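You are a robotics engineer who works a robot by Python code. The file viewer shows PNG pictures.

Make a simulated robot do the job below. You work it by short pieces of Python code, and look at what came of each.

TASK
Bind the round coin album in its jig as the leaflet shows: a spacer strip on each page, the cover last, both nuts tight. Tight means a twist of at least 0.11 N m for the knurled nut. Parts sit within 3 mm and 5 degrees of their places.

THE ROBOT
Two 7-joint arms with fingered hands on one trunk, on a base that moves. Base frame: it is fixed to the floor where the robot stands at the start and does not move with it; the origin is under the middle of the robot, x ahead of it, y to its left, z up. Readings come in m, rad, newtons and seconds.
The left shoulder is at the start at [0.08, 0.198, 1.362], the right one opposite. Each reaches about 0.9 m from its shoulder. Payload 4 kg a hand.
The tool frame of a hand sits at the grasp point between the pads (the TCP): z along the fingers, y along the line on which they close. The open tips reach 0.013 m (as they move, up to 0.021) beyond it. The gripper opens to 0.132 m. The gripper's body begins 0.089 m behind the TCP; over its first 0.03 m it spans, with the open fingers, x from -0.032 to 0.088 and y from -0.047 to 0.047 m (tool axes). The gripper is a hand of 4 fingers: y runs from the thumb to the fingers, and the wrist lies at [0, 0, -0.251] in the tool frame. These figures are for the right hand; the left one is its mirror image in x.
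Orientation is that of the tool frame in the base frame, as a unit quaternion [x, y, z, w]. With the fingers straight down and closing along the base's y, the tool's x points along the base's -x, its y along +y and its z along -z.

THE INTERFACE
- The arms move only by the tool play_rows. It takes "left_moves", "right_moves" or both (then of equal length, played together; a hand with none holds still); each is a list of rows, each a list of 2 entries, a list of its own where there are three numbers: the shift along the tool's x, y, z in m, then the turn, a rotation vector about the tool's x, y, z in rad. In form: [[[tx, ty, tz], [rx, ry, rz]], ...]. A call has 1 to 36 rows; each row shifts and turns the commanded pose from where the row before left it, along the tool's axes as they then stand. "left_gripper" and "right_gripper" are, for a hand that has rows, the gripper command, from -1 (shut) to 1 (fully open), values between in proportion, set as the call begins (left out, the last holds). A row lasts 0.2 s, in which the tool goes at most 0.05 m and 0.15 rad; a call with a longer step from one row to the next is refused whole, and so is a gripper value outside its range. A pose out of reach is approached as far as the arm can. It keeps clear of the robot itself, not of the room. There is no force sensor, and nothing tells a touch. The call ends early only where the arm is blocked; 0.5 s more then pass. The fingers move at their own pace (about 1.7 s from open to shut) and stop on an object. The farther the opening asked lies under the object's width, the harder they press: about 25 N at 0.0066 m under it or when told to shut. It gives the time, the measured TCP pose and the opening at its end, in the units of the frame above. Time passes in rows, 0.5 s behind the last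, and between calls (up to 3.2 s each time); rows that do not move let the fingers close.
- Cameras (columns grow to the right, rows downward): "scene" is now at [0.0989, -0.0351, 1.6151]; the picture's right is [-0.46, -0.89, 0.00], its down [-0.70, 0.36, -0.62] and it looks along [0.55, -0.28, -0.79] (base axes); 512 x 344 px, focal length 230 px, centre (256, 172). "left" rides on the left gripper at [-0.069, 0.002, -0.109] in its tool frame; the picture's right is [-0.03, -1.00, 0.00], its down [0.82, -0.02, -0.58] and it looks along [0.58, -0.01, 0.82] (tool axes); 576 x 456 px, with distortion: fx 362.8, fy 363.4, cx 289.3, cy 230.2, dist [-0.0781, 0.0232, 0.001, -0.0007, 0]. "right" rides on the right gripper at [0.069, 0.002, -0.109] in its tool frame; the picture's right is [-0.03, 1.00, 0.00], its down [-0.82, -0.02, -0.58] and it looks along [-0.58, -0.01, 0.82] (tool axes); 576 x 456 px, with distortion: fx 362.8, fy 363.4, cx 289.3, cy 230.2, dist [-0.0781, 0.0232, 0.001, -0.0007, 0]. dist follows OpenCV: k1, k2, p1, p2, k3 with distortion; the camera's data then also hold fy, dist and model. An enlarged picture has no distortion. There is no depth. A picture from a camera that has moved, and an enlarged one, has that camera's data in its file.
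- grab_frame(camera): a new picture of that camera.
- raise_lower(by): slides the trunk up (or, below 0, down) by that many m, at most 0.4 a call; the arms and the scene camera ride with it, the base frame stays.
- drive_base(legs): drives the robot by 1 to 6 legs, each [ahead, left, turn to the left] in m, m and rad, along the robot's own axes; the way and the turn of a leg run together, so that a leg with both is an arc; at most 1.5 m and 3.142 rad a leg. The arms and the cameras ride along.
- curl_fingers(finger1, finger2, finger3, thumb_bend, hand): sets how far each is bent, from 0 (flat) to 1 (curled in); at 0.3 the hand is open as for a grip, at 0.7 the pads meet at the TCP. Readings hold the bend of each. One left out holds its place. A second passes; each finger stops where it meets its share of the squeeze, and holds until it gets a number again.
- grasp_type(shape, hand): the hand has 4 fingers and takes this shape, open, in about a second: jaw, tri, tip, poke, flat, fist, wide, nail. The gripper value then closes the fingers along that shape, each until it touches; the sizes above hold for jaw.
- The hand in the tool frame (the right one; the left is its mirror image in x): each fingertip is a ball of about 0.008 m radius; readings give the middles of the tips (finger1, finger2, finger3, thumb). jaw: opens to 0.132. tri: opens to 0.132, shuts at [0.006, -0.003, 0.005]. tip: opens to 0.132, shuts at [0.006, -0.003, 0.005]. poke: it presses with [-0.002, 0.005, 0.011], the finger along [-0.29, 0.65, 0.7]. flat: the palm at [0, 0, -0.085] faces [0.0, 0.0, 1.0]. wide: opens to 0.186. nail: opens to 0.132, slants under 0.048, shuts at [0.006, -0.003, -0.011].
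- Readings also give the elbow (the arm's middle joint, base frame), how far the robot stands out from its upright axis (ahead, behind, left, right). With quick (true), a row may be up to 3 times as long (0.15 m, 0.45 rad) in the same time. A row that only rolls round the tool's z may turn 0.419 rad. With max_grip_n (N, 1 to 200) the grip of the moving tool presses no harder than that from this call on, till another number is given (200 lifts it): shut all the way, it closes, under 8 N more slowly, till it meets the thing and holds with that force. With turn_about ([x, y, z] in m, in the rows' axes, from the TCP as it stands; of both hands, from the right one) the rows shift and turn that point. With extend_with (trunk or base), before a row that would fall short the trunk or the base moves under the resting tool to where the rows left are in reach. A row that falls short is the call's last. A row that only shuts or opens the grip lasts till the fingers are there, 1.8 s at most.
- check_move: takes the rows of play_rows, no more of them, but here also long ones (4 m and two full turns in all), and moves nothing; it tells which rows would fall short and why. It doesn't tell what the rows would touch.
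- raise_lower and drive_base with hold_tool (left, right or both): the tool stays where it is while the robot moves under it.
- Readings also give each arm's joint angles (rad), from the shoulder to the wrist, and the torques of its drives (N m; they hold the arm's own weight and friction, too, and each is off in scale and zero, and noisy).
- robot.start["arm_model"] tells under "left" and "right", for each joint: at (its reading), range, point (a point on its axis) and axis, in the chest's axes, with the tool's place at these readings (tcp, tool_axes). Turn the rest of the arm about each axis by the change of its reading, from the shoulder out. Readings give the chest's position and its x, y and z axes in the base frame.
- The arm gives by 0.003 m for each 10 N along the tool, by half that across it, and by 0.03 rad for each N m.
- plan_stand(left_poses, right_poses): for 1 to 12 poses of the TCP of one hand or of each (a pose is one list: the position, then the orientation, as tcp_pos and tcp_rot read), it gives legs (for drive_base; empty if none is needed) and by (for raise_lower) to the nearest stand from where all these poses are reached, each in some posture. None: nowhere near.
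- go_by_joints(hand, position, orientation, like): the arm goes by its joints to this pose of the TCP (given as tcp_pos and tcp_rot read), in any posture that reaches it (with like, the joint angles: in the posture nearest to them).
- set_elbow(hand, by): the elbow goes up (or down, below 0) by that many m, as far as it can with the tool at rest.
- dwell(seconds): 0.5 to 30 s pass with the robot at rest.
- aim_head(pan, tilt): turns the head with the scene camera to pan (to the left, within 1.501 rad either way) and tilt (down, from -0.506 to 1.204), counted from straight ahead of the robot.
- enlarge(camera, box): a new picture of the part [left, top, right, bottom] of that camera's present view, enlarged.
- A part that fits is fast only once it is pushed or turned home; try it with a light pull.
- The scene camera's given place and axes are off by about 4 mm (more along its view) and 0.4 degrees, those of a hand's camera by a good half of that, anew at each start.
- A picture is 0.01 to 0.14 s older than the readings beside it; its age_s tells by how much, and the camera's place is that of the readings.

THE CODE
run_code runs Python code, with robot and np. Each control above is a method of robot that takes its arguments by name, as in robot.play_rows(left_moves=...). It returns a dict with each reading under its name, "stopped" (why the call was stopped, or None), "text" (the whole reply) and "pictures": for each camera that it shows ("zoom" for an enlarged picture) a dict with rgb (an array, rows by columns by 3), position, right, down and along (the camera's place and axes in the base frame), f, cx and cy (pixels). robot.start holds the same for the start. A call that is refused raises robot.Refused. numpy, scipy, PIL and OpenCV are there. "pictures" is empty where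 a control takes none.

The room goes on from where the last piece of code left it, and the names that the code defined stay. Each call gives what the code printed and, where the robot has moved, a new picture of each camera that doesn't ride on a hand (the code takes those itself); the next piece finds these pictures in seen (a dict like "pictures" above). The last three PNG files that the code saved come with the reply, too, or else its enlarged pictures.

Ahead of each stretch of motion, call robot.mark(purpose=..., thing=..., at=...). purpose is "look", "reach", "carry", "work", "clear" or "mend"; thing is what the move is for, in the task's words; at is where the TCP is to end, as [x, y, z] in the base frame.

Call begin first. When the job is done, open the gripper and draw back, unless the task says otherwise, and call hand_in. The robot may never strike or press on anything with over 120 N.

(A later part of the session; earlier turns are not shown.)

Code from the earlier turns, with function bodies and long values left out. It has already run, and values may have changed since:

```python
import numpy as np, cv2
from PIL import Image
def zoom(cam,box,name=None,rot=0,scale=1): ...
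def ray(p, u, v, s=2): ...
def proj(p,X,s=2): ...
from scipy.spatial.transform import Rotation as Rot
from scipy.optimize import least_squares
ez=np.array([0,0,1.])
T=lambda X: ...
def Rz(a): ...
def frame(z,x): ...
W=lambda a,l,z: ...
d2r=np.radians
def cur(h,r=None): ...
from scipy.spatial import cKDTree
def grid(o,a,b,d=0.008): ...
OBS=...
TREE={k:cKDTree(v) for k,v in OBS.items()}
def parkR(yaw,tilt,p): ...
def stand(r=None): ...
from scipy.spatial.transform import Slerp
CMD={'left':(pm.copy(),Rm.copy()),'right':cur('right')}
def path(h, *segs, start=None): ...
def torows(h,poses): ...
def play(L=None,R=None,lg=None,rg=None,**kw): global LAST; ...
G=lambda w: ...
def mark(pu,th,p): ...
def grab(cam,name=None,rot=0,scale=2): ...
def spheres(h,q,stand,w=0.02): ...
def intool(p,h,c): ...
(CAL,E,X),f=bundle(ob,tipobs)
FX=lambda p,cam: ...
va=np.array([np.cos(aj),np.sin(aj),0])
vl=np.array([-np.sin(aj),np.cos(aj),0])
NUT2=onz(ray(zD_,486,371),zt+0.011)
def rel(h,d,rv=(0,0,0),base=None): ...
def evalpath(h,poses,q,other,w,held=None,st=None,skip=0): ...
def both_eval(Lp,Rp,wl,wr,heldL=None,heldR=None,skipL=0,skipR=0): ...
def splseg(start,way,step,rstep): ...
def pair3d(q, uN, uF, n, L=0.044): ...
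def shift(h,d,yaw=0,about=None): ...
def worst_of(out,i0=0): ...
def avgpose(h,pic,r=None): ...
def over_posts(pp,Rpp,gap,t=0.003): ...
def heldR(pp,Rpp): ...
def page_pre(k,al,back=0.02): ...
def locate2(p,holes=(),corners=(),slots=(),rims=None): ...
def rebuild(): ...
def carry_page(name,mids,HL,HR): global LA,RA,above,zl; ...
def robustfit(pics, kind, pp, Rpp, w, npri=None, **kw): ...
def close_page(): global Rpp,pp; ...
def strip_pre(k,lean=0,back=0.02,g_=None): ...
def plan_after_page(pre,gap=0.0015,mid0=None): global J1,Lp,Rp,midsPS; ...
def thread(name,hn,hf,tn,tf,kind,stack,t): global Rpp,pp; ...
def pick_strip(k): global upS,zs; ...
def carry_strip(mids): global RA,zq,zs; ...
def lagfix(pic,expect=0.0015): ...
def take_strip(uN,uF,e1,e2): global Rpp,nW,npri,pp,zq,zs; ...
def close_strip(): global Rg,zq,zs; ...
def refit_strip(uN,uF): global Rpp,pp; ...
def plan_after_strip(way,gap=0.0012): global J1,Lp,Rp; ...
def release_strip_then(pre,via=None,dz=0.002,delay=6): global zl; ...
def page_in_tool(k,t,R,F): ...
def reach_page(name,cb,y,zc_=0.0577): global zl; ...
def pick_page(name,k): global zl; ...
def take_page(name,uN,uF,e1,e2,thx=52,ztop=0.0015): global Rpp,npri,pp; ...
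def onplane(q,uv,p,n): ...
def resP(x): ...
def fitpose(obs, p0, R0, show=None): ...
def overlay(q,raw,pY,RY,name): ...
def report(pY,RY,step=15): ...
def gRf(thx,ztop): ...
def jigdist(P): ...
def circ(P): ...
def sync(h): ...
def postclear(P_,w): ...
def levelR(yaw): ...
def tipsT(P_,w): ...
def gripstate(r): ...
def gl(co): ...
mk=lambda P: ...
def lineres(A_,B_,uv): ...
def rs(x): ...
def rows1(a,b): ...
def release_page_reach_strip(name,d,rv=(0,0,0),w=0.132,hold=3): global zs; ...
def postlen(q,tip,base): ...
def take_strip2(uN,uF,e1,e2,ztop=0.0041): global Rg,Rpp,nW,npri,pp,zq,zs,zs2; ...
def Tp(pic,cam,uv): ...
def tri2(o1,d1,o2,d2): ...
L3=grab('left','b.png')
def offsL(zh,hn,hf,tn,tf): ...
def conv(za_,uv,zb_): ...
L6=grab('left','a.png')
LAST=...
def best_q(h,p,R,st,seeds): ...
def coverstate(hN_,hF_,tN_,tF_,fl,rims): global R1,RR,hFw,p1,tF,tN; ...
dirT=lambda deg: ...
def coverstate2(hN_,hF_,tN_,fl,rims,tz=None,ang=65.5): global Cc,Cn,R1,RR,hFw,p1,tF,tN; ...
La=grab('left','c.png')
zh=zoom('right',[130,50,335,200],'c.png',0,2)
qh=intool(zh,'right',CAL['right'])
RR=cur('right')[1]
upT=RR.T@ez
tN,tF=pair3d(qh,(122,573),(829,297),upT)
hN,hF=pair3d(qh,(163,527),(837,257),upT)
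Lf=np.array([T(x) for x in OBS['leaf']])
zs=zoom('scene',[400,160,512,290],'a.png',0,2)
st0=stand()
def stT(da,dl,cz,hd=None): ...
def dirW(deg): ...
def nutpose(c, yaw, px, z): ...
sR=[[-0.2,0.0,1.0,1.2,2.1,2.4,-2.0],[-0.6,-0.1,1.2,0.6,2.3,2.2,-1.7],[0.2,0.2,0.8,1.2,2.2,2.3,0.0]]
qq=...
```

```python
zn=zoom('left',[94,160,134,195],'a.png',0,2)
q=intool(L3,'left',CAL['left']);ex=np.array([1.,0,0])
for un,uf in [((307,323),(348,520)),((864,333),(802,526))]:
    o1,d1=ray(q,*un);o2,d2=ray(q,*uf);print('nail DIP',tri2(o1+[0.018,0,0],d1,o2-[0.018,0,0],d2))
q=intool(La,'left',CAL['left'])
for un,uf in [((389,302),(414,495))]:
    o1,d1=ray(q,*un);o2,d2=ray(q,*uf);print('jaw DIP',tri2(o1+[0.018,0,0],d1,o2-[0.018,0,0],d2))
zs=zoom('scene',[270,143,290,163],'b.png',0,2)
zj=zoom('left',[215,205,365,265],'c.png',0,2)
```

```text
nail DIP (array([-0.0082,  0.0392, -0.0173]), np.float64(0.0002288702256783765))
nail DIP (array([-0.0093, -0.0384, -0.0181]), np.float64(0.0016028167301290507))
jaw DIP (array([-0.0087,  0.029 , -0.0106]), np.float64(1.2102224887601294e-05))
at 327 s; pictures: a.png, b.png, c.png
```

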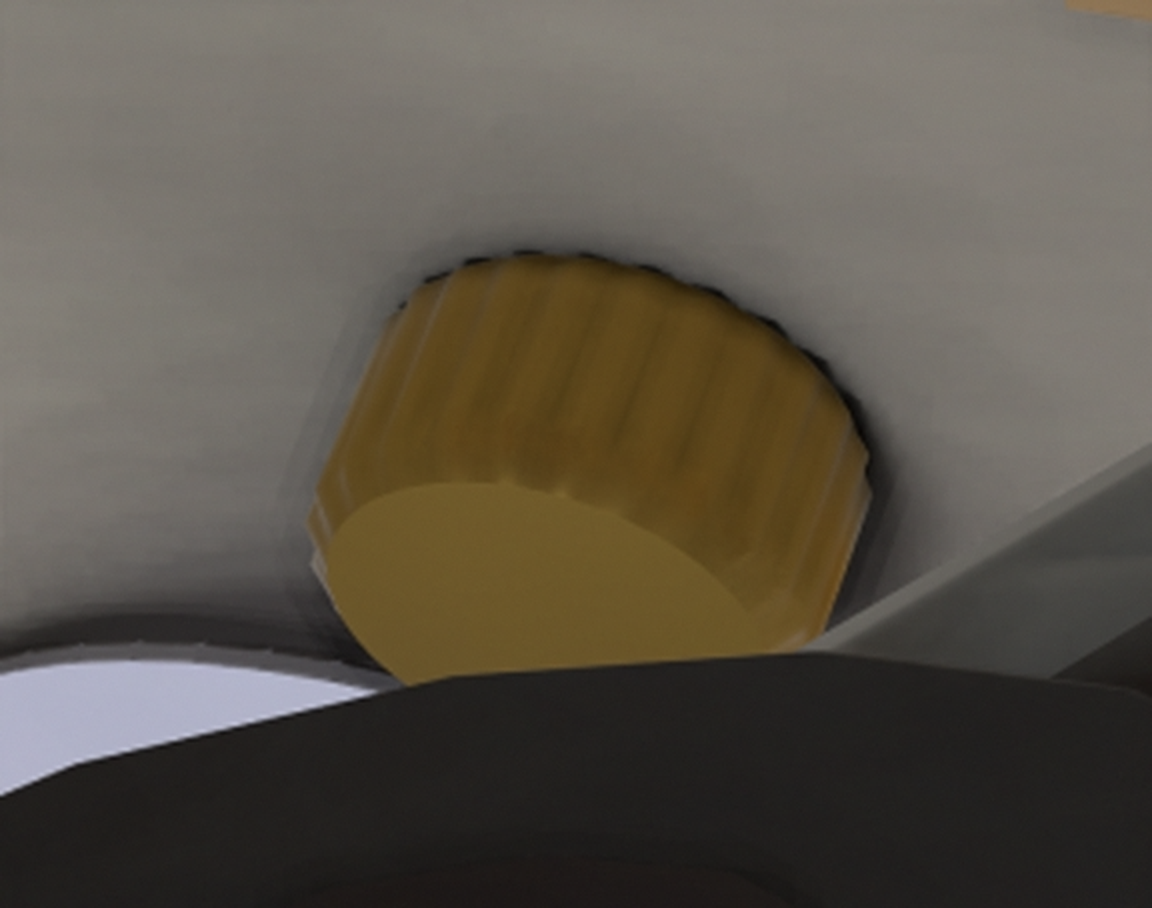

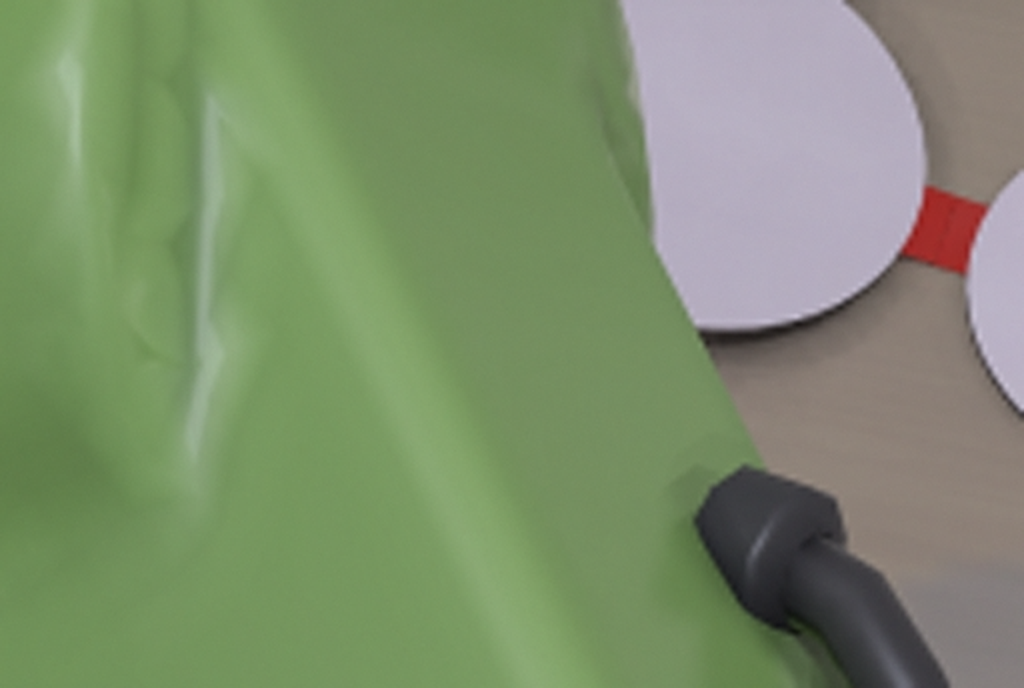

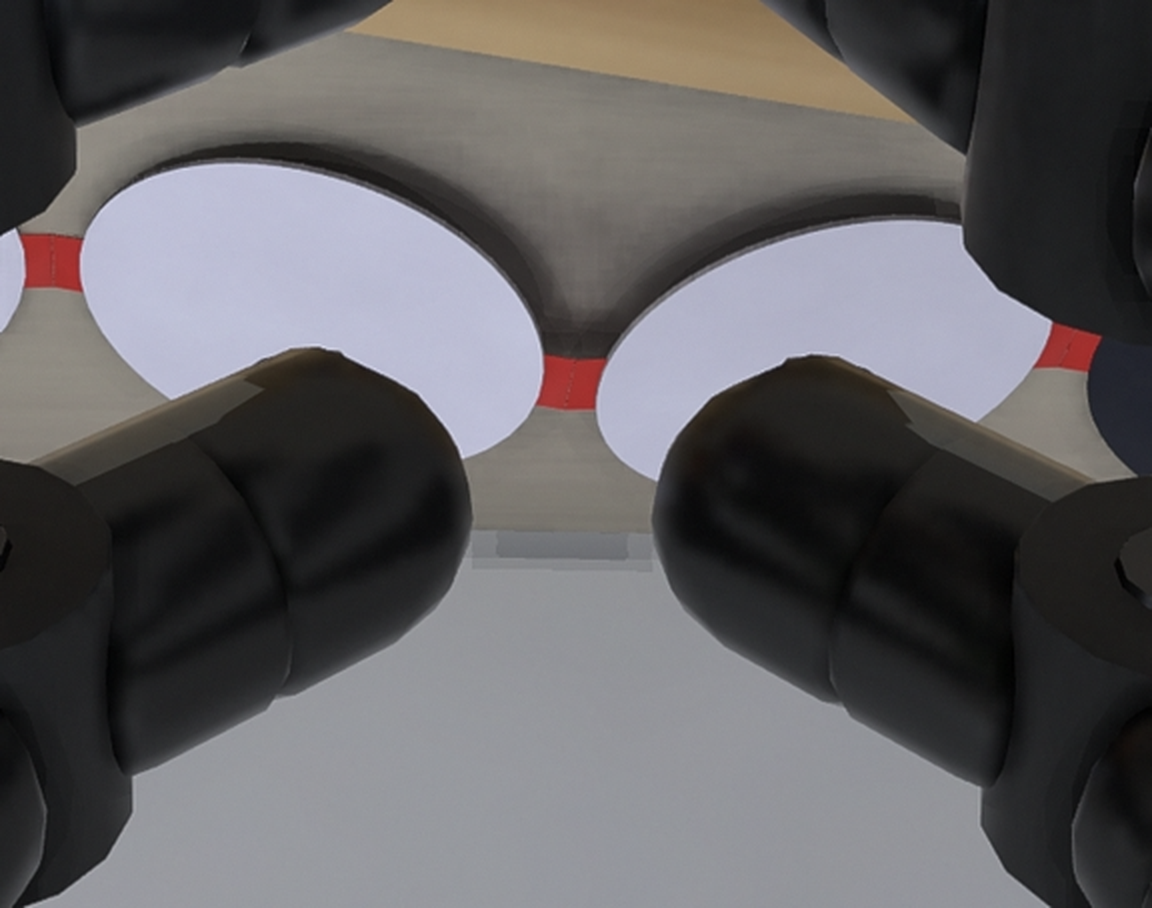

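```python
q=FX(zn,'left')
B=np.array([onplane(q,u,0.8*ez,ez) for u in [(400,308),(425,283),(470,264),(525,255),(585,257),(650,270),(715,295),(775,328),(820,364),(865,450)]])
def circfit(P):
    f=least_squares(lambda x:np.linalg.norm(P[:,:2]-x[:2],axis=1)-x[2],np.r_[P[:,:2].mean(0)+0.005*va[:2],0.009],x_scale=0.001);return f.x,np.abs(f.fun).max()
cb_,e_=circfit(B);print('bottom',cb_,e_,T(np.r_[cb_[:2],0.8]))
top=[(400,682),(345,612),(327,560),(345,517),(400,488),(500,484),(620,517),(700,565),(750,605)]
for h in(0.009,0.010,0.011,0.012,0.013):
    ct,e_=circfit(np.array([onplane(q,u,(0.8+h)*ez,ez) for u in top]));print(h,ct,np.round((ct[:2]-cb_[:2])*1e3,2),round(e_,5))
# silhouette width and shoulder height
o,d1=ray(q,345,420);_,d2=ray(q,845,570);D=np.linalg.norm(np.r_[cb_[:2],0.805]-o)
for d_ in(d1,d2):
    n_=np.cross(d_,ez);n_/=np.linalg.norm(n_);print('axis distance',(np.r_[cb_[:2],0.8]-o)@n_)
for u in[(312,535),(822,632),(388,322),(870,490)]:
    o,d_=ray(q,*u);s=((cb_[:2]-o[:2])@d_[:2])/(d_[:2]@d_[:2]);print(u,'height',(o+s*d_)[2]-0.8)
```

```text
bottom [ 0.8549 -0.1554  0.0088] 0.00012898690556630184 [ 0.2771 -0.0078  0.8   ]
0.009 [ 0.8568 -0.1577  0.0081] [ 1.94 -2.24] 0.00021
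0.01 [ 0.856  -0.1566  0.0081] [ 1.11 -1.2 ] 0.00021
0.011 [ 0.8552 -0.1556  0.0081] [ 0.28 -0.16] 0.00021
0.012 [ 0.8543 -0.1545  0.008 ] [-0.55  0.88] 0.00021
0.013 [ 0.8535 -0.1535  0.008 ] [-1.38  1.92] 0.00021
axis distance -0.009133953196307942
axis distance 0.009062230668150076
(312, 535) height 0.0113088237169785
(822, 632) height 0.0072115390015576875
(388, 322) height 0.00028617781326845115
(870, 490) height -0.00033285725333898064
at 327 s; pictures: none, as the robot has not moved
```

```python
q=FX(L6,'left')
print('book edge',[T(onplane(q,u,0.803*ez,ez)) for u in[(480,600),(455,602),(520,625),(428,625),(385,592),(590,613),(552,650),(720,614)]])
print('rack corners',[T(onplane(q,u,0.825*ez,ez)) for u in[(555,567),(598,360)]],'coin stand',[T(onplane(q,u,0.815*ez,ez)) for u in[(473,497),(477,350)]])
Rr=np.array([T(x) for x in OBS['rack']]);print(Rr[np.argmax(Rr[:,0]-Rr[:,1])],Rr[np.argmin(Rr[:,1])],Rr[:,2].max())
for k in('coin','bottle','jig'):
    A=np.array([T(x) for x in OBS[k]]);print(k,A.min(0),A.max(0))
print(TREE.keys())
```

```text
book edge [array([ 0.2888, -0.0153,  0.803 ]), array([ 0.291 , -0.0307,  0.803 ]), array([0.3148, 0.0061, 0.803 ]), array([ 0.3154, -0.0516,  0.803 ]), array([ 0.2813, -0.0712,  0.803 ]), array([0.3019, 0.0497, 0.803 ]), array([0.3431, 0.0242, 0.803 ]), array([0.3033, 0.1278, 0.803 ])]
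rack corners [array([0.2295, 0.0339, 0.825 ]), array([0.1013, 0.0582, 0.825 ])] coin stand [array([ 0.188 , -0.0039,  0.815 ]), array([0.1026, 0.0094, 0.815 ])]
[0.2311 0.0313 0.8247] [0.2311 0.0313 0.8247] 0.8247105225134463
coin [ 0.1    -0.0393  0.82  ] [ 0.1587 -0.027   0.882 ]
bottle [ 0.165 -0.12   0.8  ] [ 0.165 -0.09   0.91 ]
jig [-0.07  -0.07   0.825] [0.07  0.07  0.853]
dict_keys(['leaf', 'wall', 'table', 'jig', 'coin', 'bottle', 'rack'])
at 327 s; pictures: none, as the robot has not moved
```

```python
OBS['book']=np.vstack([np.array([W(a+r*np.cos(t),l+r*np.sin(t),0.806) for r in(0.01,0.02,0.029) for t in np.linspace(0,6.28,24)]) for a,l in[(0.31,-0.085),(0.318,-0.022),(0.33,0.052),(0.332,0.128)]]);TREE['book']=cKDTree(OBS['book'])
OBS['leaf2']=grid(W(0.2,-0.12,0.8),0.15*va+0.26*ez,-0.43*vl,0.012);TREE['leaf2']=cKDTree(OBS['leaf2'])
sc=robot.grab_frame(camera='scene')['pictures']['scene'];q=FX(sc,'scene')
print('leaf2 top corners',[T(onplane(q,(2*u,2*v),1.06*ez,ez)) for u,v in[(337,102),(482,126)]])
PARK2=parkR(0,d2r(28),W(-0.165,-0.13,0.955))
K0=shift('right',-0.003*(np.cos(d2r(76))*(-vl)+np.sin(d2r(76))*va));K1=(K0[0]+0.035*ez,K0[1])
mid=(W(-0.07,-0.03,0.945),Slerp([0,1],Rot.from_matrix([K1[1],PARK2[1]]))(0.5).as_matrix())
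Rp=[K0]+path(None,([K1],0.018,0.1),start=K0)+splseg(K1,[mid,PARK2],0.03,0.12)
out=both_eval([CMD['left']]*len(Rp),Rp,0.01,0.132);worst_of(out,3);qR2=out[-1][3];print(len(Rp),np.round(qR2,2))
qL=np.array(LAST['left_joint angles'])
for f in(0,0.5,1):
    s=stT(0.12*f,-0.06*f,1.36)
    for h,q_,w in(('left',qL,0.132),('right',qR2,0.03)):
        S=spheres(h,q_,s,w);print(f,h,{k:round(float((t.query(S[:,:3])[0]-S[:,3]).min()),3) for k,t in TREE.items() if (t.query(S[:,:3])[0]-S[:,3]).min()<0.08})
print(robot.check_move(right_moves=torows('right',Rp))['text'][:100])
```

```text
leaf2 top corners [array([ 0.3149, -0.1641,  1.06  ]), array([ 0.3051, -0.5862,  1.06  ])]
{'Rleaf': 0.018, 'Rcoin': 0.029}
14 [-0.96 -1.15  1.22  2.08  1.84  2.35 -1.62]
0 left {}
0 right {}
0.5 left {}
0.5 right {}
1 left {}
1 right {'leaf': 0.051}
every row is in reach
right fingertips at the last pose, as now bent (base frame): [[0.391, -0.203,
at 327 s; pictures: scene
```

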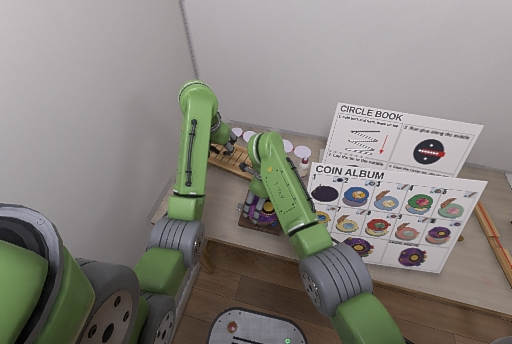

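```python
PARK2=parkR(0,d2r(25),W(-0.165,-0.10,0.955))
mid=(W(-0.075,0.0,0.945),Slerp([0,1],Rot.from_matrix([K1[1],PARK2[1]]))(0.5).as_matrix())
Rp=[K0]+path(None,([K1],0.018,0.1),start=K0)+splseg(K1,[mid,PARK2],0.03,0.12)
out=both_eval([CMD['left']]*len(Rp),Rp,0.01,0.132);m_=worst_of(out,3);qR2=out[-1][3];print(len(Rp),np.round(qR2,2))
S=spheres('right',qR2,stT(0.12,-0.06,1.36),0.132);ride=min(float((t.query(S[:,:3])[0]-S[:,3]).min()) for t in TREE.values());print('after ride',ride)
c=robot.check_move(right_moves=torows('right',Rp))
assert m_>0.02 and ride>0.03 and c['text'].startswith('every row')
mark('clear','cover',PARK2[0]);r=play(None,Rp)
zs=zoom('scene',[232,185,292,230],'a.png',0,2)
```

```text
{'Rcoin': 0.033}
14 [-0.99 -1.15  1.41  1.88  1.84  2.4  -1.61]
after ride 0.052146512323212685
right T [-0.1651 -0.101   0.9579] err mm [-0.4 -0.9  2.9] deg [-0.02  0.06  0.01] w 0.1318 q [-0.983, -1.093, 1.393, 1.908, 1.738, 2.527, -1.745]
t 330.2 chest [0.1324, 0.0159, 1.2586]
at 330 s; pictures: scene, a.png
```

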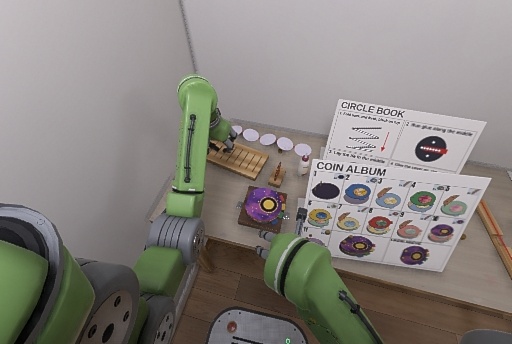

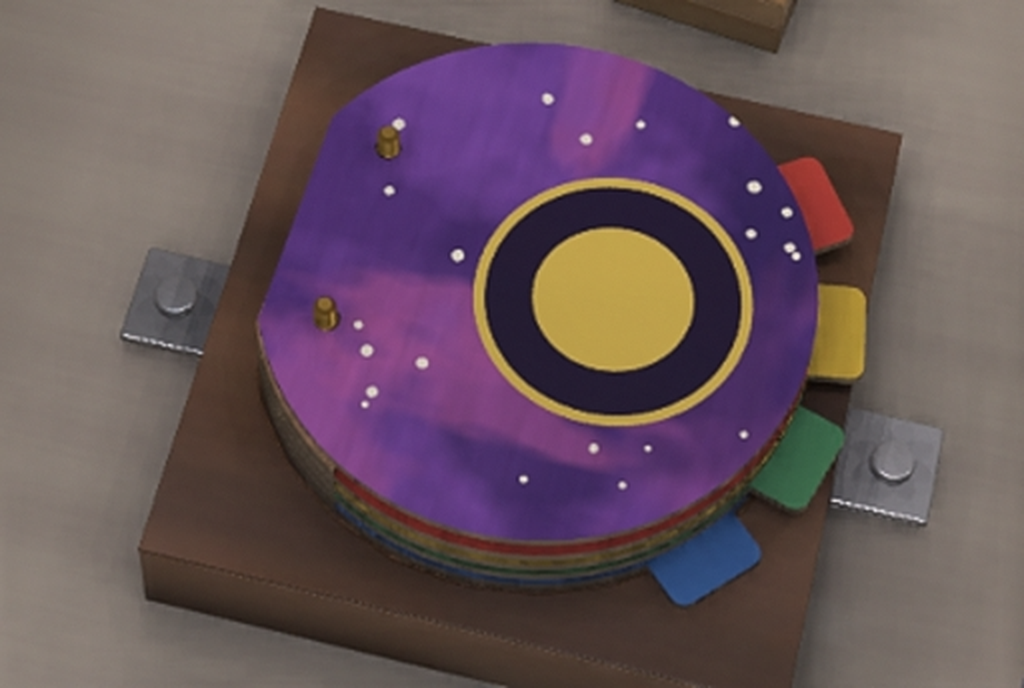

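```python
dv=0.12*va-0.06*vl;hd=LAST['robot x, y, heading'][2];leg=Rz(hd).T@dv;print(leg)
mark('reach','knurled nut',CMD['left'][0]+dv+0.10*ez)
LAST=robot.raise_lower(by=0.10);print(LAST['stopped'],LAST['chest position'])
assert not LAST['stopped']
LAST=robot.drive_base(legs=[[float(leg[0]),float(leg[1]),0.0]]);print(LAST['stopped'],LAST['robot x, y, heading'],LAST['chest position'],T(np.array(LAST['chest position'])))
for h in('left','right'):
    CMD[h]=cur(h);CMD[h]=sync(h);print(h,T(CMD[h][0]),LAST[h+'_joint angles'])
La=grab('left','a.png')
```

```text
[ 0.1171 -0.0655  0.    ]
None [0.1309, 0.0158, 1.3577]
None [0.2178, -0.0738, -0.286] [0.2242, -0.0794, 1.3579] [-0.344  -0.1413  1.3579]
16 rms 0.8679885137825131 d [-0.5  1.3 -0.4] [ 0.18  0.23 -0.05]
left [0.2277 0.1075 1.0702] [0.065, -0.002, 1.054, 1.22, 1.014, -2.489, -0.684]
12 rms 0.9688733950814747 d [-1.2  3.  -0.5] [ 0.2   0.01 -0.08]
right [-0.0469 -0.1594  1.0564] [-0.983, -1.107, 1.415, 1.897, 1.742, 2.525, -1.744]
at 334 s; pictures: scene, a.png
```

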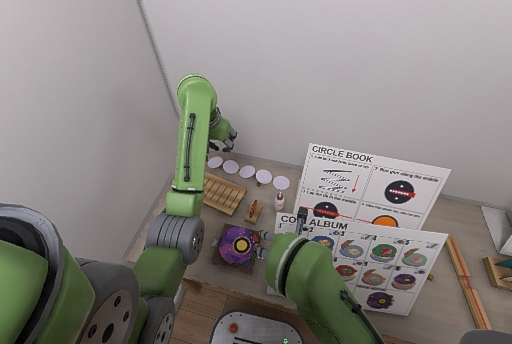

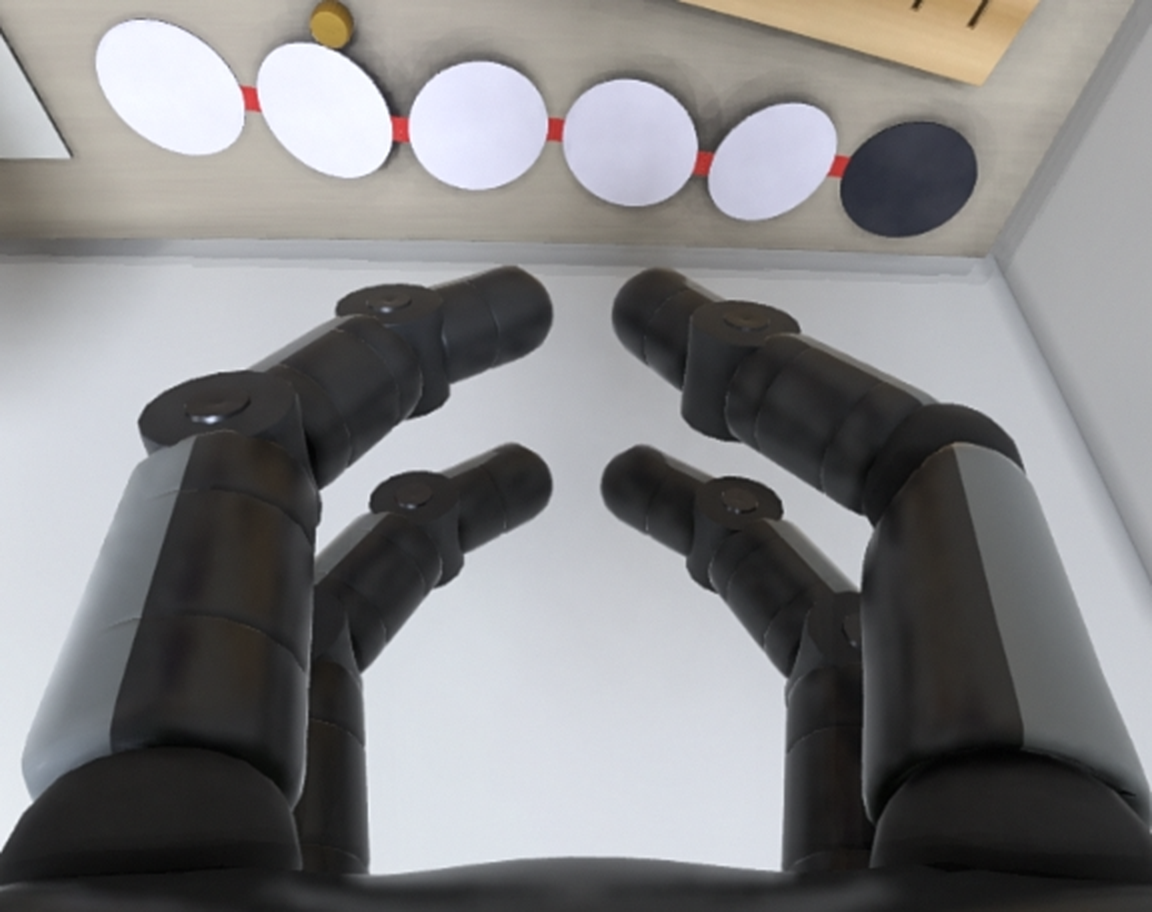

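```python
qa=FX(La,'left');qb=FX(L6,'left')
for ua,ub in[((251,99),(423,622)),((401,129),(544,650)),((556,129),(668,636)),((704,163),(790,662)),((330,26),(495,597))]:
    x,e=tri2(*ray(qa,*ua),*ray(qb,*ub));print(T(x),round(e,4))
print('nut',T(onplane(qa,(330,26),0.811*ez,ez)))
zs=zoom('scene',[205,220,265,270],'a.png',0,2);zn=zoom('scene',[235,160,295,200],'b.png',0,2);z2=zoom('scene',[400,250,490,310],'c.png',0,2)
```

```text
[ 0.3162 -0.0569  0.801 ] 0.0032
[0.3233 0.0199 0.8158] 0.0027
[0.3301 0.0964 0.8013] 0.0033
[0.3383 0.1724 0.815 ] 0.0024
[ 0.2765 -0.0055  0.8103] 0.0028
nut [ 0.2765 -0.0067  0.811 ]
at 334 s; pictures: a.png, b.png, c.png
```

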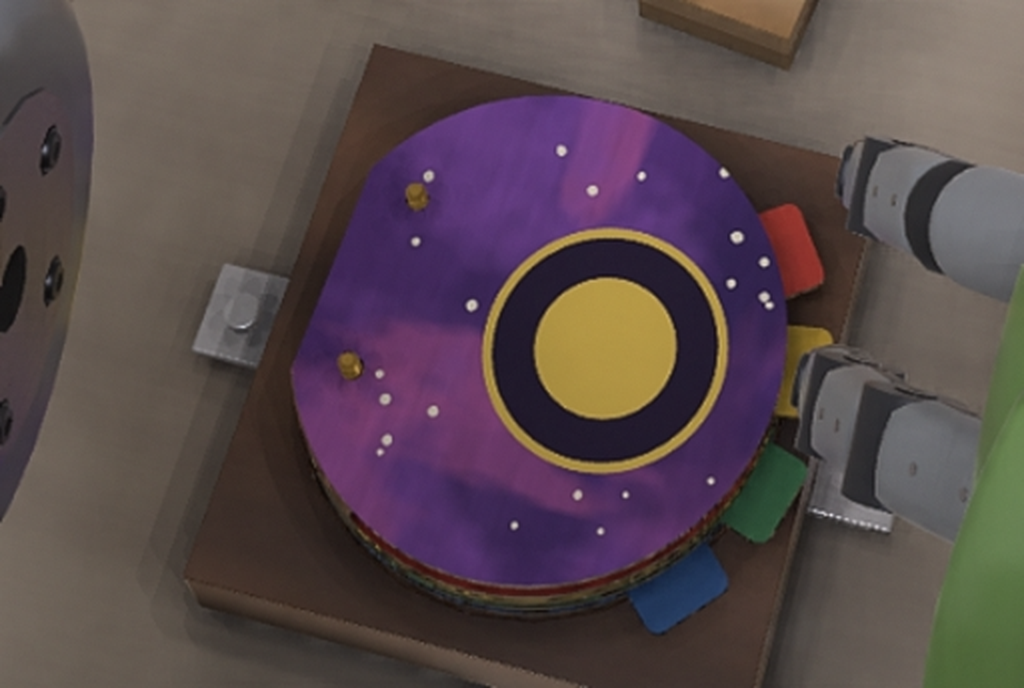

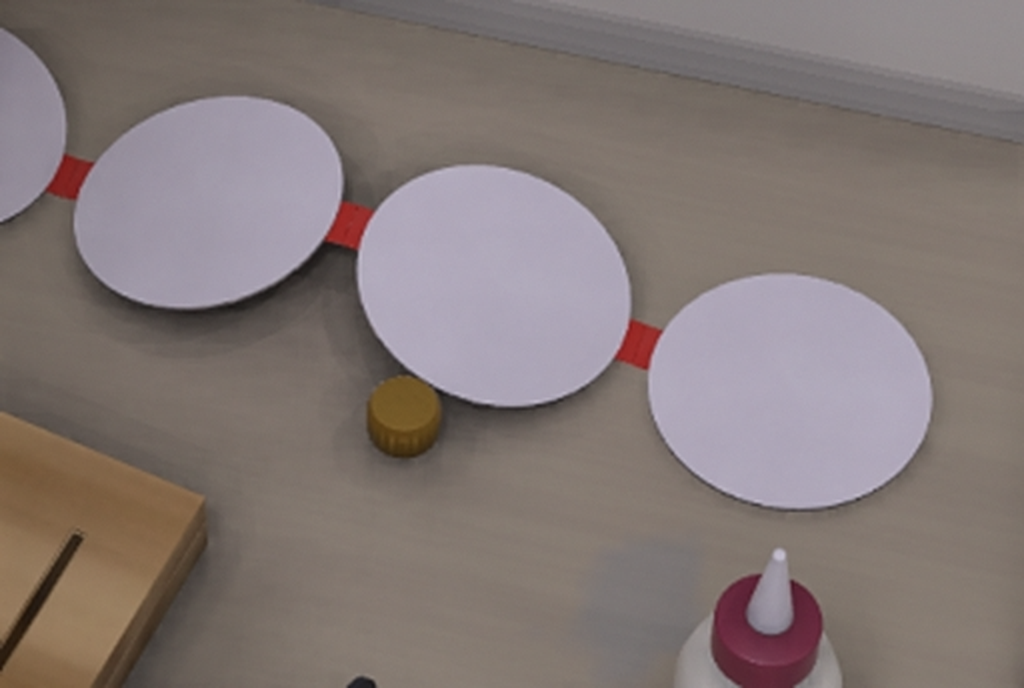

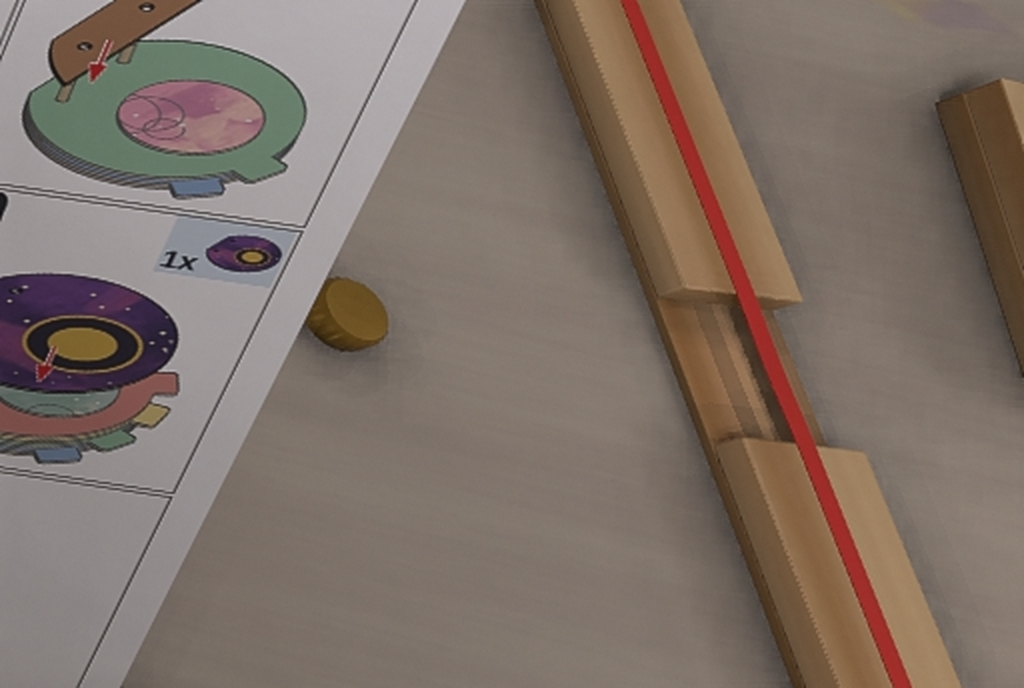

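```python
qs=FX(zs,'scene');print('posts by scene',T(onplane(qs,(347,359),0.8535*ez,ez)),T(onplane(qs,(415,190),0.8535*ez,ez)))
print('nut1 by scene',T(onplane(FX(zn,'scene'),(404,405),0.811*ez,ez)),'nut2',T(onplane(FX(z2,'scene'),(357,310),0.811*ez,ez)))
NUT1=W(0.2765,-0.0068,0.8);NUT2=onplane(FX(z2,'scene'),(357,310),0.811*ez,ez)
OBS['book']=np.vstack([np.array([W(a+r*np.cos(t),l+r*np.sin(t),0.808+sl*r*np.sin(t)) for r in(0.01,0.02,0.0345) for t in np.linspace(0,6.28,40)]) for a,l,sl in[(0.320,-0.0185,0.19),(0.3267,0.058,-0.19),(0.334,0.134,0.19)]]);TREE['book']=cKDTree(OBS['book'])
HOV=nutpose(NUT1,-7,0.018,0.845)
mid=(W(0.25,0.03,0.93),Slerp([0,1],Rot.from_matrix([CMD['left'][1],HOV[1]]))(0.7).as_matrix())
Lp=splseg(CMD['left'],[mid,HOV],0.028,0.1);Rp=[CMD['right']]*len(Lp)
out=both_eval(Lp,Rp,0.04,0.132);m_=worst_of(out);print(len(Lp),np.round(out[-1][2],2))
c=robot.check_move(left_moves=torows('left',Lp+[(HOV[0]-0.049*ez,HOV[1])]));print(c['text'][:300])
```

```text
posts by scene [-0.0198  0.043   0.8535] [0.0242 0.0404 0.8535]
nut1 by scene [ 0.2772 -0.0058  0.811 ] nut2 [ 0.0623 -0.6317  0.811 ]
{'Ltable': 0.032, 'Lrack': 0.012, 'Lbook': 0.028}
10 [-0.17  0.49  0.36  0.74  0.63 -1.94 -0.94]
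every row is in reach
left fingertips at the last pose, as now bent (base frame): [[0.816, -0.151, 0.791], [0.849, -0.167, 0.791], [0.86, -0.144, 0.791], [0.827, -0.127, 0.791]]
at 334 s; pictures: scene
```

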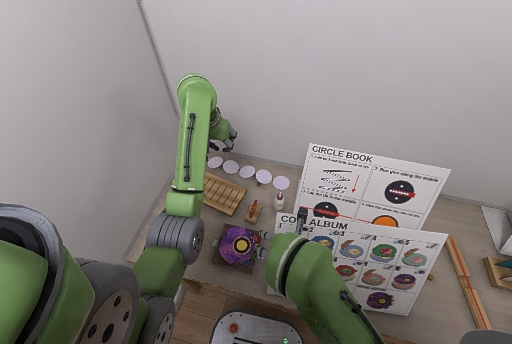

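```python
mark('reach','knurled nut',HOV[0])
LAST=robot.grasp_type(shape='nail',hand='left')
r=play(Lp,lg=G(0.027));print(LAST['left_fingertips'])
```

```text
left T [ 0.2568 -0.0064  0.846 ] err mm [-2.3 -1.1  1. ] deg [ 0.03  0.11 -0.02] w 0.0265 q [-0.169, 0.49, 0.394, 0.702, 0.628, -1.932, -0.946]
t 337.0 chest [0.222, -0.0797, 1.3572]
[[-0.0175, 0.0206, -0.0113], [0.0186, 0.0204, -0.011], [0.0178, -0.0211, -0.0115], [-0.0192, -0.0217, -0.0108]]
at 337 s; pictures: scene
```

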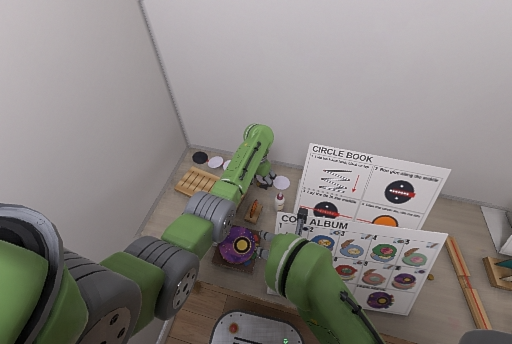

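```python
Lg=grab('left','a.png');zn=zoom('left',[245,155,335,235],'b.png',0,2)
```

```text
at 337 s; pictures: a.png, b.png
```

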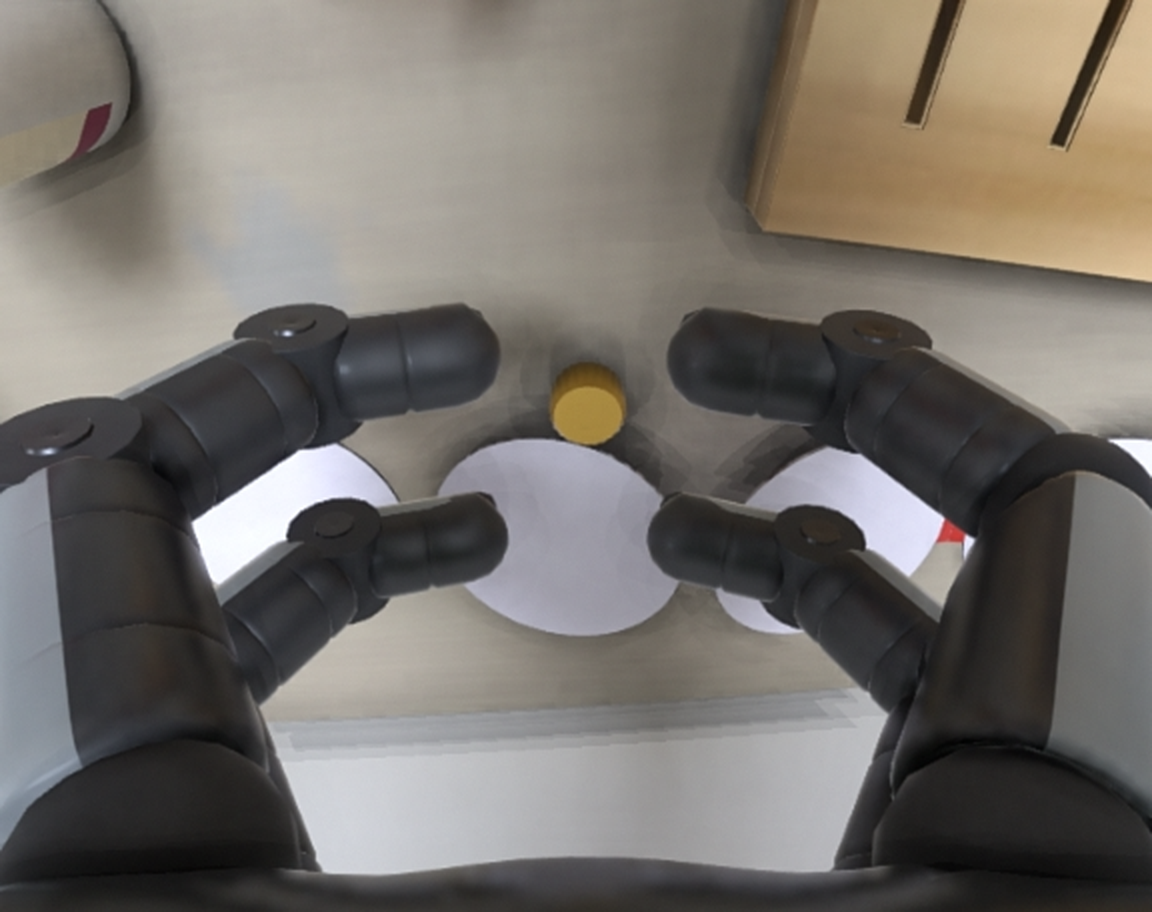

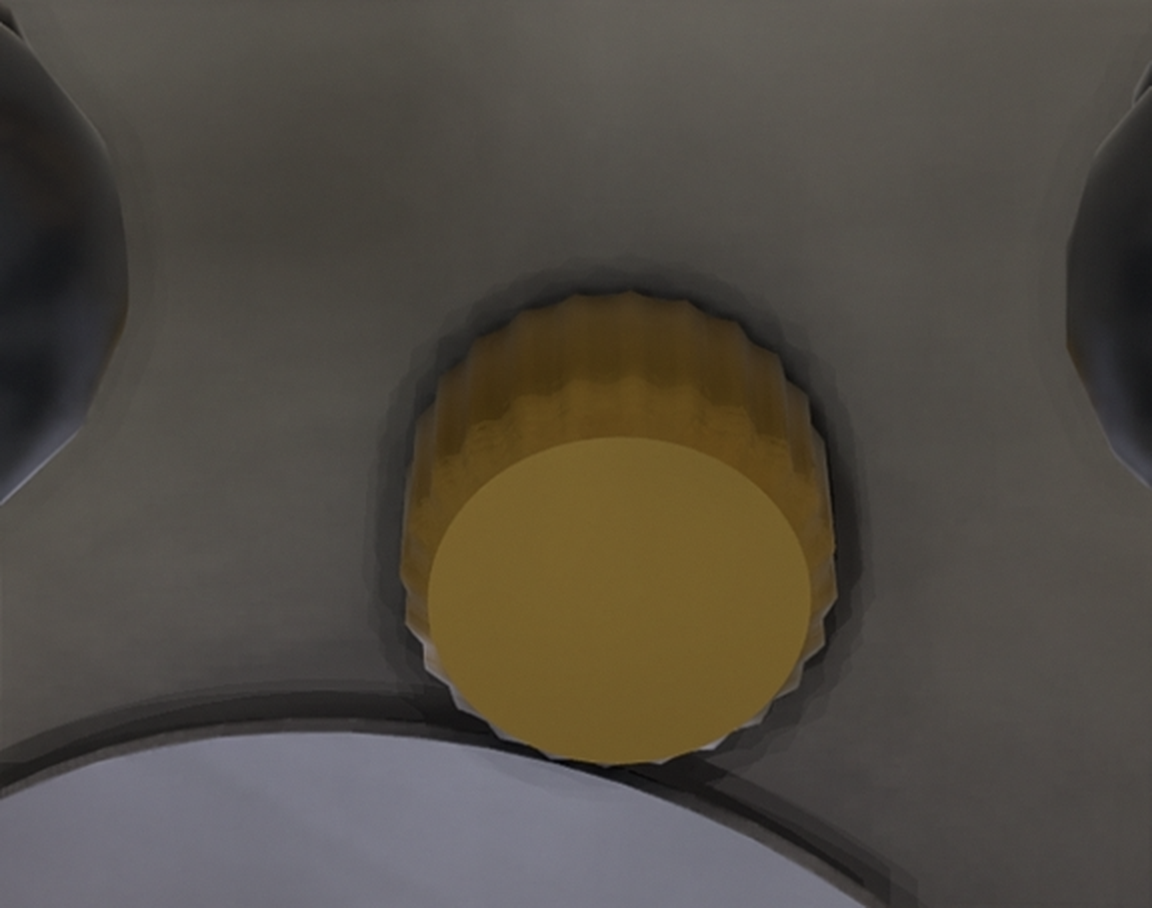

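```python
def nutfit(zp,h,c0,n0=None,rt=0.008,free_tilt=False,zfix=None,name='a.png',arc=None,ws=(14,6,3)):
    # top face circle in the tool frame
    q=intool(zp,h,CAL[h]);n0=cur(h)[1].T@ez if n0 is None else n0;ts=np.linspace(0,2*np.pi,120,endpoint=False)
    if arc is not None:ts=ts[arc(np.degrees(ts))]
    def circ(x):
        n=Rot.from_rotvec([x[3],x[4],0]).as_matrix()@n0;Rn=frame(n,np.array([1.,0,0]));return x[:3]+(rt+x[5])*(np.outer(np.cos(ts),Rn[:,0])+np.outer(np.sin(ts),Rn[:,1])),n
    x=np.r_[c0,0,0,0];img=cv2.GaussianBlur(np.asarray(zp['rgb']).astype(np.float32),(0,0),0.8)
    for w in ws:
        uv=proj(q,circ(x)[0],1);cc=proj(q,x[:3],1)[0];t=np.roll(uv,-1,0)-np.roll(uv,1,0);nn=np.c_[-t[:,1],t[:,0]];nn/=np.linalg.norm(nn,axis=1)[:,None];nn*=np.sign(((uv-cc)*nn).sum(1))[:,None]
        ss=np.arange(-w-3,w+0.01,0.25);P=(uv[:,None]+nn[:,None]*ss[None,:,None]).astype(np.float32);V=cv2.remap(img,P[...,0],P[...,1],cv2.INTER_LINEAR)
        g=np.linalg.norm(V[:,4:]-V[:,:-4],axis=2);m=[];ok=[]
        for gi in g:
            i=np.nonzero(gi[8:]>max(5,0.3*gi[8:].max()))[0]
            if not len(i):m.append(0);ok.append(False);continue
            j=i[0]+8
            while j+1<len(gi) and gi[j+1]>gi[j]:j+=1
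            m.append(ss[j+2]);ok.append(True)
        ok=np.array(ok);M=uv+nn*np.array(m)[:,None]
        def res(x):
            e=((proj(q,circ(x)[0],1)-M)*nn).sum(1)[ok]/0.5
            return np.r_[e,x[3:5]/(0.3 if free_tilt else 1e-4),x[5]/(1e-6 if zfix is None else 1),0 if zfix is None else (x[2]-zfix)/1e-6]
        f=least_squares(res,x,x_scale=[.001]*3+[.01]*2+[.001],loss='cauchy');x=f.x
    n=circ(x)[1];print('top',np.round(x[:3]*1e3,2),'r',round((rt+x[5])*1e3,3),'tilt deg',np.round(np.degrees(x[3:5]),1),'inl',round(float((np.abs(f.fun[:-4])<2).sum()/len(ts)),2))
    if name:
        im=cv2.resize(np.asarray(zp['rgb']).astype(np.uint8),None,fx=2,fy=2,interpolation=cv2.INTER_CUBIC)
        for u in proj(q,circ(x)[0],2):cv2.circle(im,(int(u[0]),int(u[1])),2,(255,0,0),-1)
        Image.fromarray(im).save(name)
    return x[:3],n
RR=cur('left')[1];upT=RR.T@ez;q=intool(zn,'left',CAL['left']);zt0=cur('left')[0][2]-0.811
c0=onplane(q,(619,602),np.array([0,0,zt0]),upT);print(c0)
cN,_=nutfit(zn,'left',c0,zfix=c0[2]);cN2,_=nutfit(zn,'left',c0,rt=0.008)
qg=intool(Lg,'left',CAL['left']);pl=lambda u,hh:np.round(onplane(qg,u,cN+(hh-0.011)*upT,upT)-cN,4)
print('rel. to nut: disc1',[pl(u,hh) for u,hh in[((470,453),0.005),((530,438),0.008),((590,447),0.011),((640,474),0.013)]],'disc2',[pl(u,hh) for u,hh in[((750,497),0.015),((790,464),0.013),((830,450),0.011)]],'rack',[pl(u,0.025) for u in[(762,232),(850,243)]],'right disc',[pl(u,0.002) for u in[(345,447),(395,492)]])
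```

```text
[ 0.0204 -0.0024  0.035 ]
top [20.54 -2.36 34.96] r 7.98 tilt deg [-0.  0.] inl 0.93
top [20.76 -2.37 35.32] r 8.0 tilt deg [-0.  0.] inl 0.93
rel. to nut: disc1 [array([0.0153, 0.0295, 0.006 ]), array([0.0084, 0.014 , 0.003 ]), array([ 0.0086, -0.0008, -0.    ]), array([ 0.0149, -0.0132, -0.002 ])] disc2 [array([ 0.0198, -0.041 , -0.0041]), array([ 0.0109, -0.0499, -0.002 ]), array([ 0.0079, -0.0598, -0.    ])] rack [array([-0.0493, -0.0303, -0.0139]), array([-0.048 , -0.0472, -0.0139])] right disc [array([0.0163, 0.0625, 0.009 ]), array([0.0307, 0.0511, 0.009 ])]
at 337 s; pictures: a.png
```

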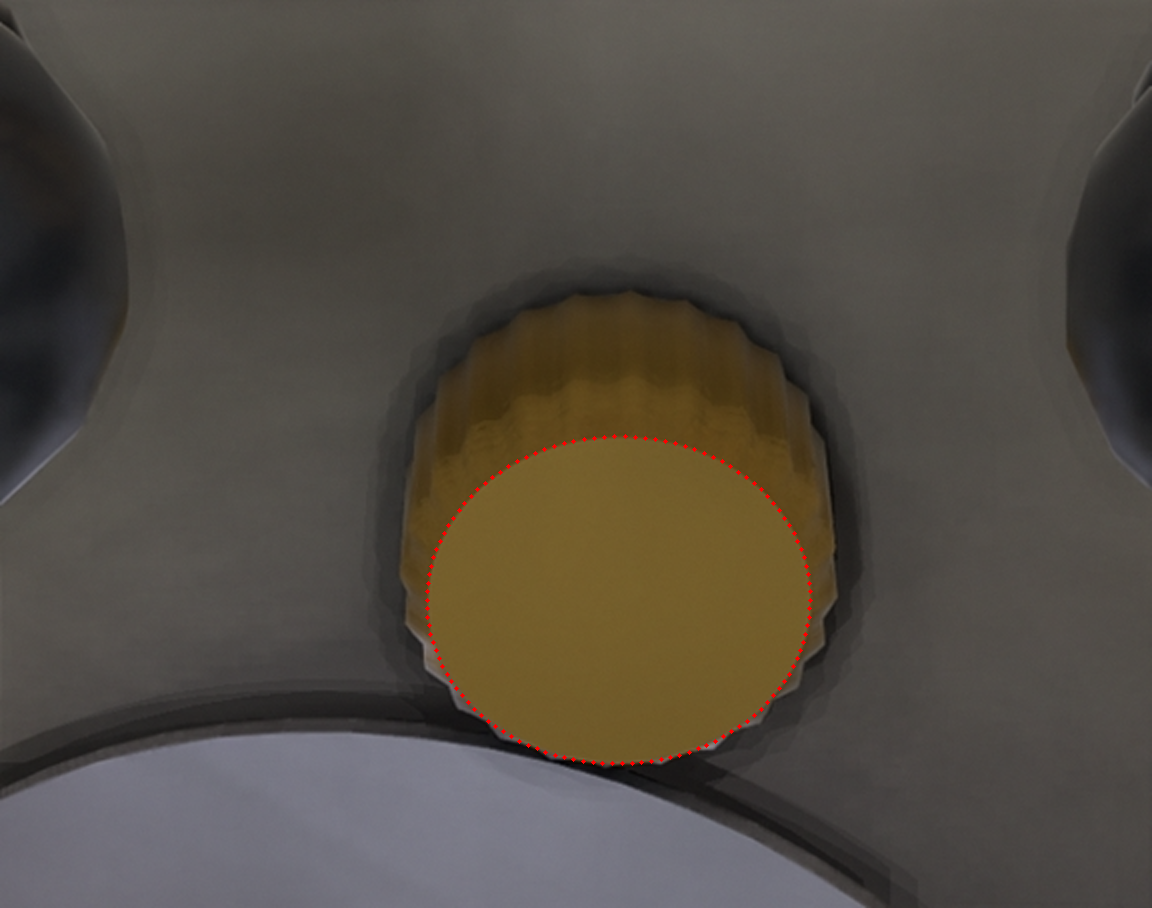

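```python
cN=(cN+cN2)/2
D1=rel('left',[cN[0]-0.0178,cN[1],0.022]);D2=rel('left',[0,0,cN[2]+0.011+0.0025-0.004-0.022],base=D1)
Lp=path('left',([D1],0.012,0.1),([D2],0.008,0.1))
mark('reach','knurled nut',D2[0]);r=play(Lp);print(LAST['left_fingertips'])
zn=zoom('left',[228,225,348,310],'b.png',0,2)
q=intool(zn,'left',CAL['left']);print(proj(q,np.array([[0.018,0,-0.0095],[0.018,0.021,-0.011],[0.018,-0.021,-0.011]])))
```

```text
left T [ 0.2614 -0.0032  0.8021] err mm [-0.5 -0.5  1.7] deg [-0.2   0.16 -0.02] w 0.0261 q [-0.162, 0.6, 0.229, 0.602, 0.527, -1.716, -1.052]
t 338.5 chest [0.2218, -0.0793, 1.3572]
[[-0.0175, 0.0206, -0.0113], [0.0186, 0.0204, -0.011], [0.0178, -0.0211, -0.0115], [-0.0192, -0.0217, -0.0108]]
[[ 583.1333  435.7972]
 [  31.3452  450.7213]
 [1132.2629  472.3798]]
at 338 s; pictures: scene, b.png
```

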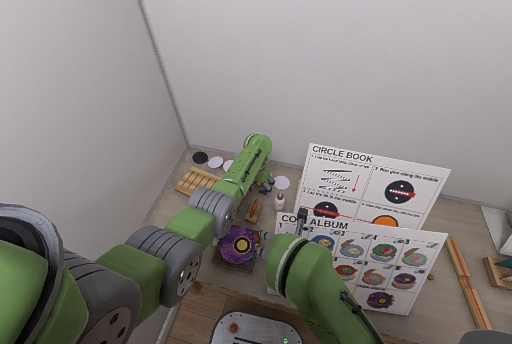

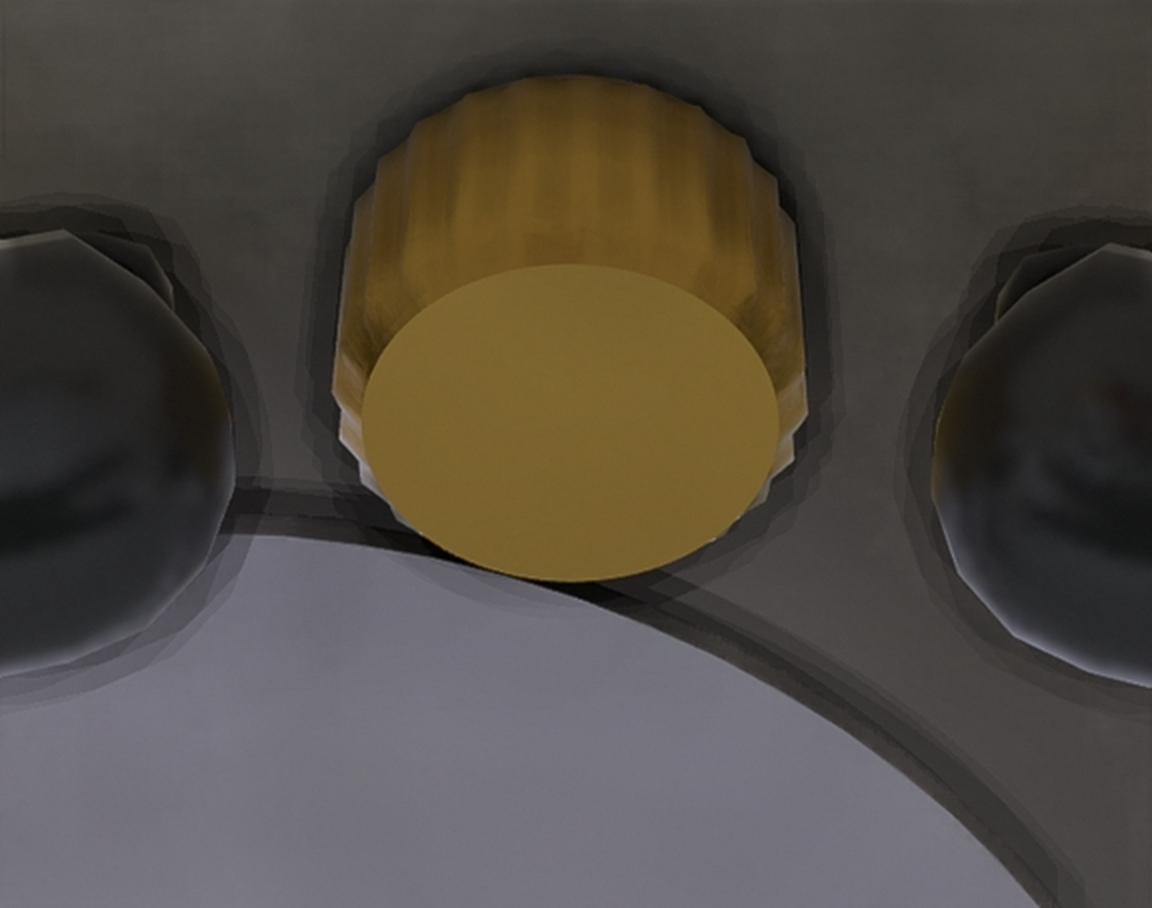

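```python
RR=cur('left')[1];upT=RR.T@ez
c0=onplane(q,(571,425),np.array([0,0,-0.0085]),upT);cN,_=nutfit(zn,'left',c0)
```

```text
top [17.58  0.53 -9.55] r 8.0 tilt deg [-0. -0.] inl 0.96
at 338 s; pictures: a.png
```

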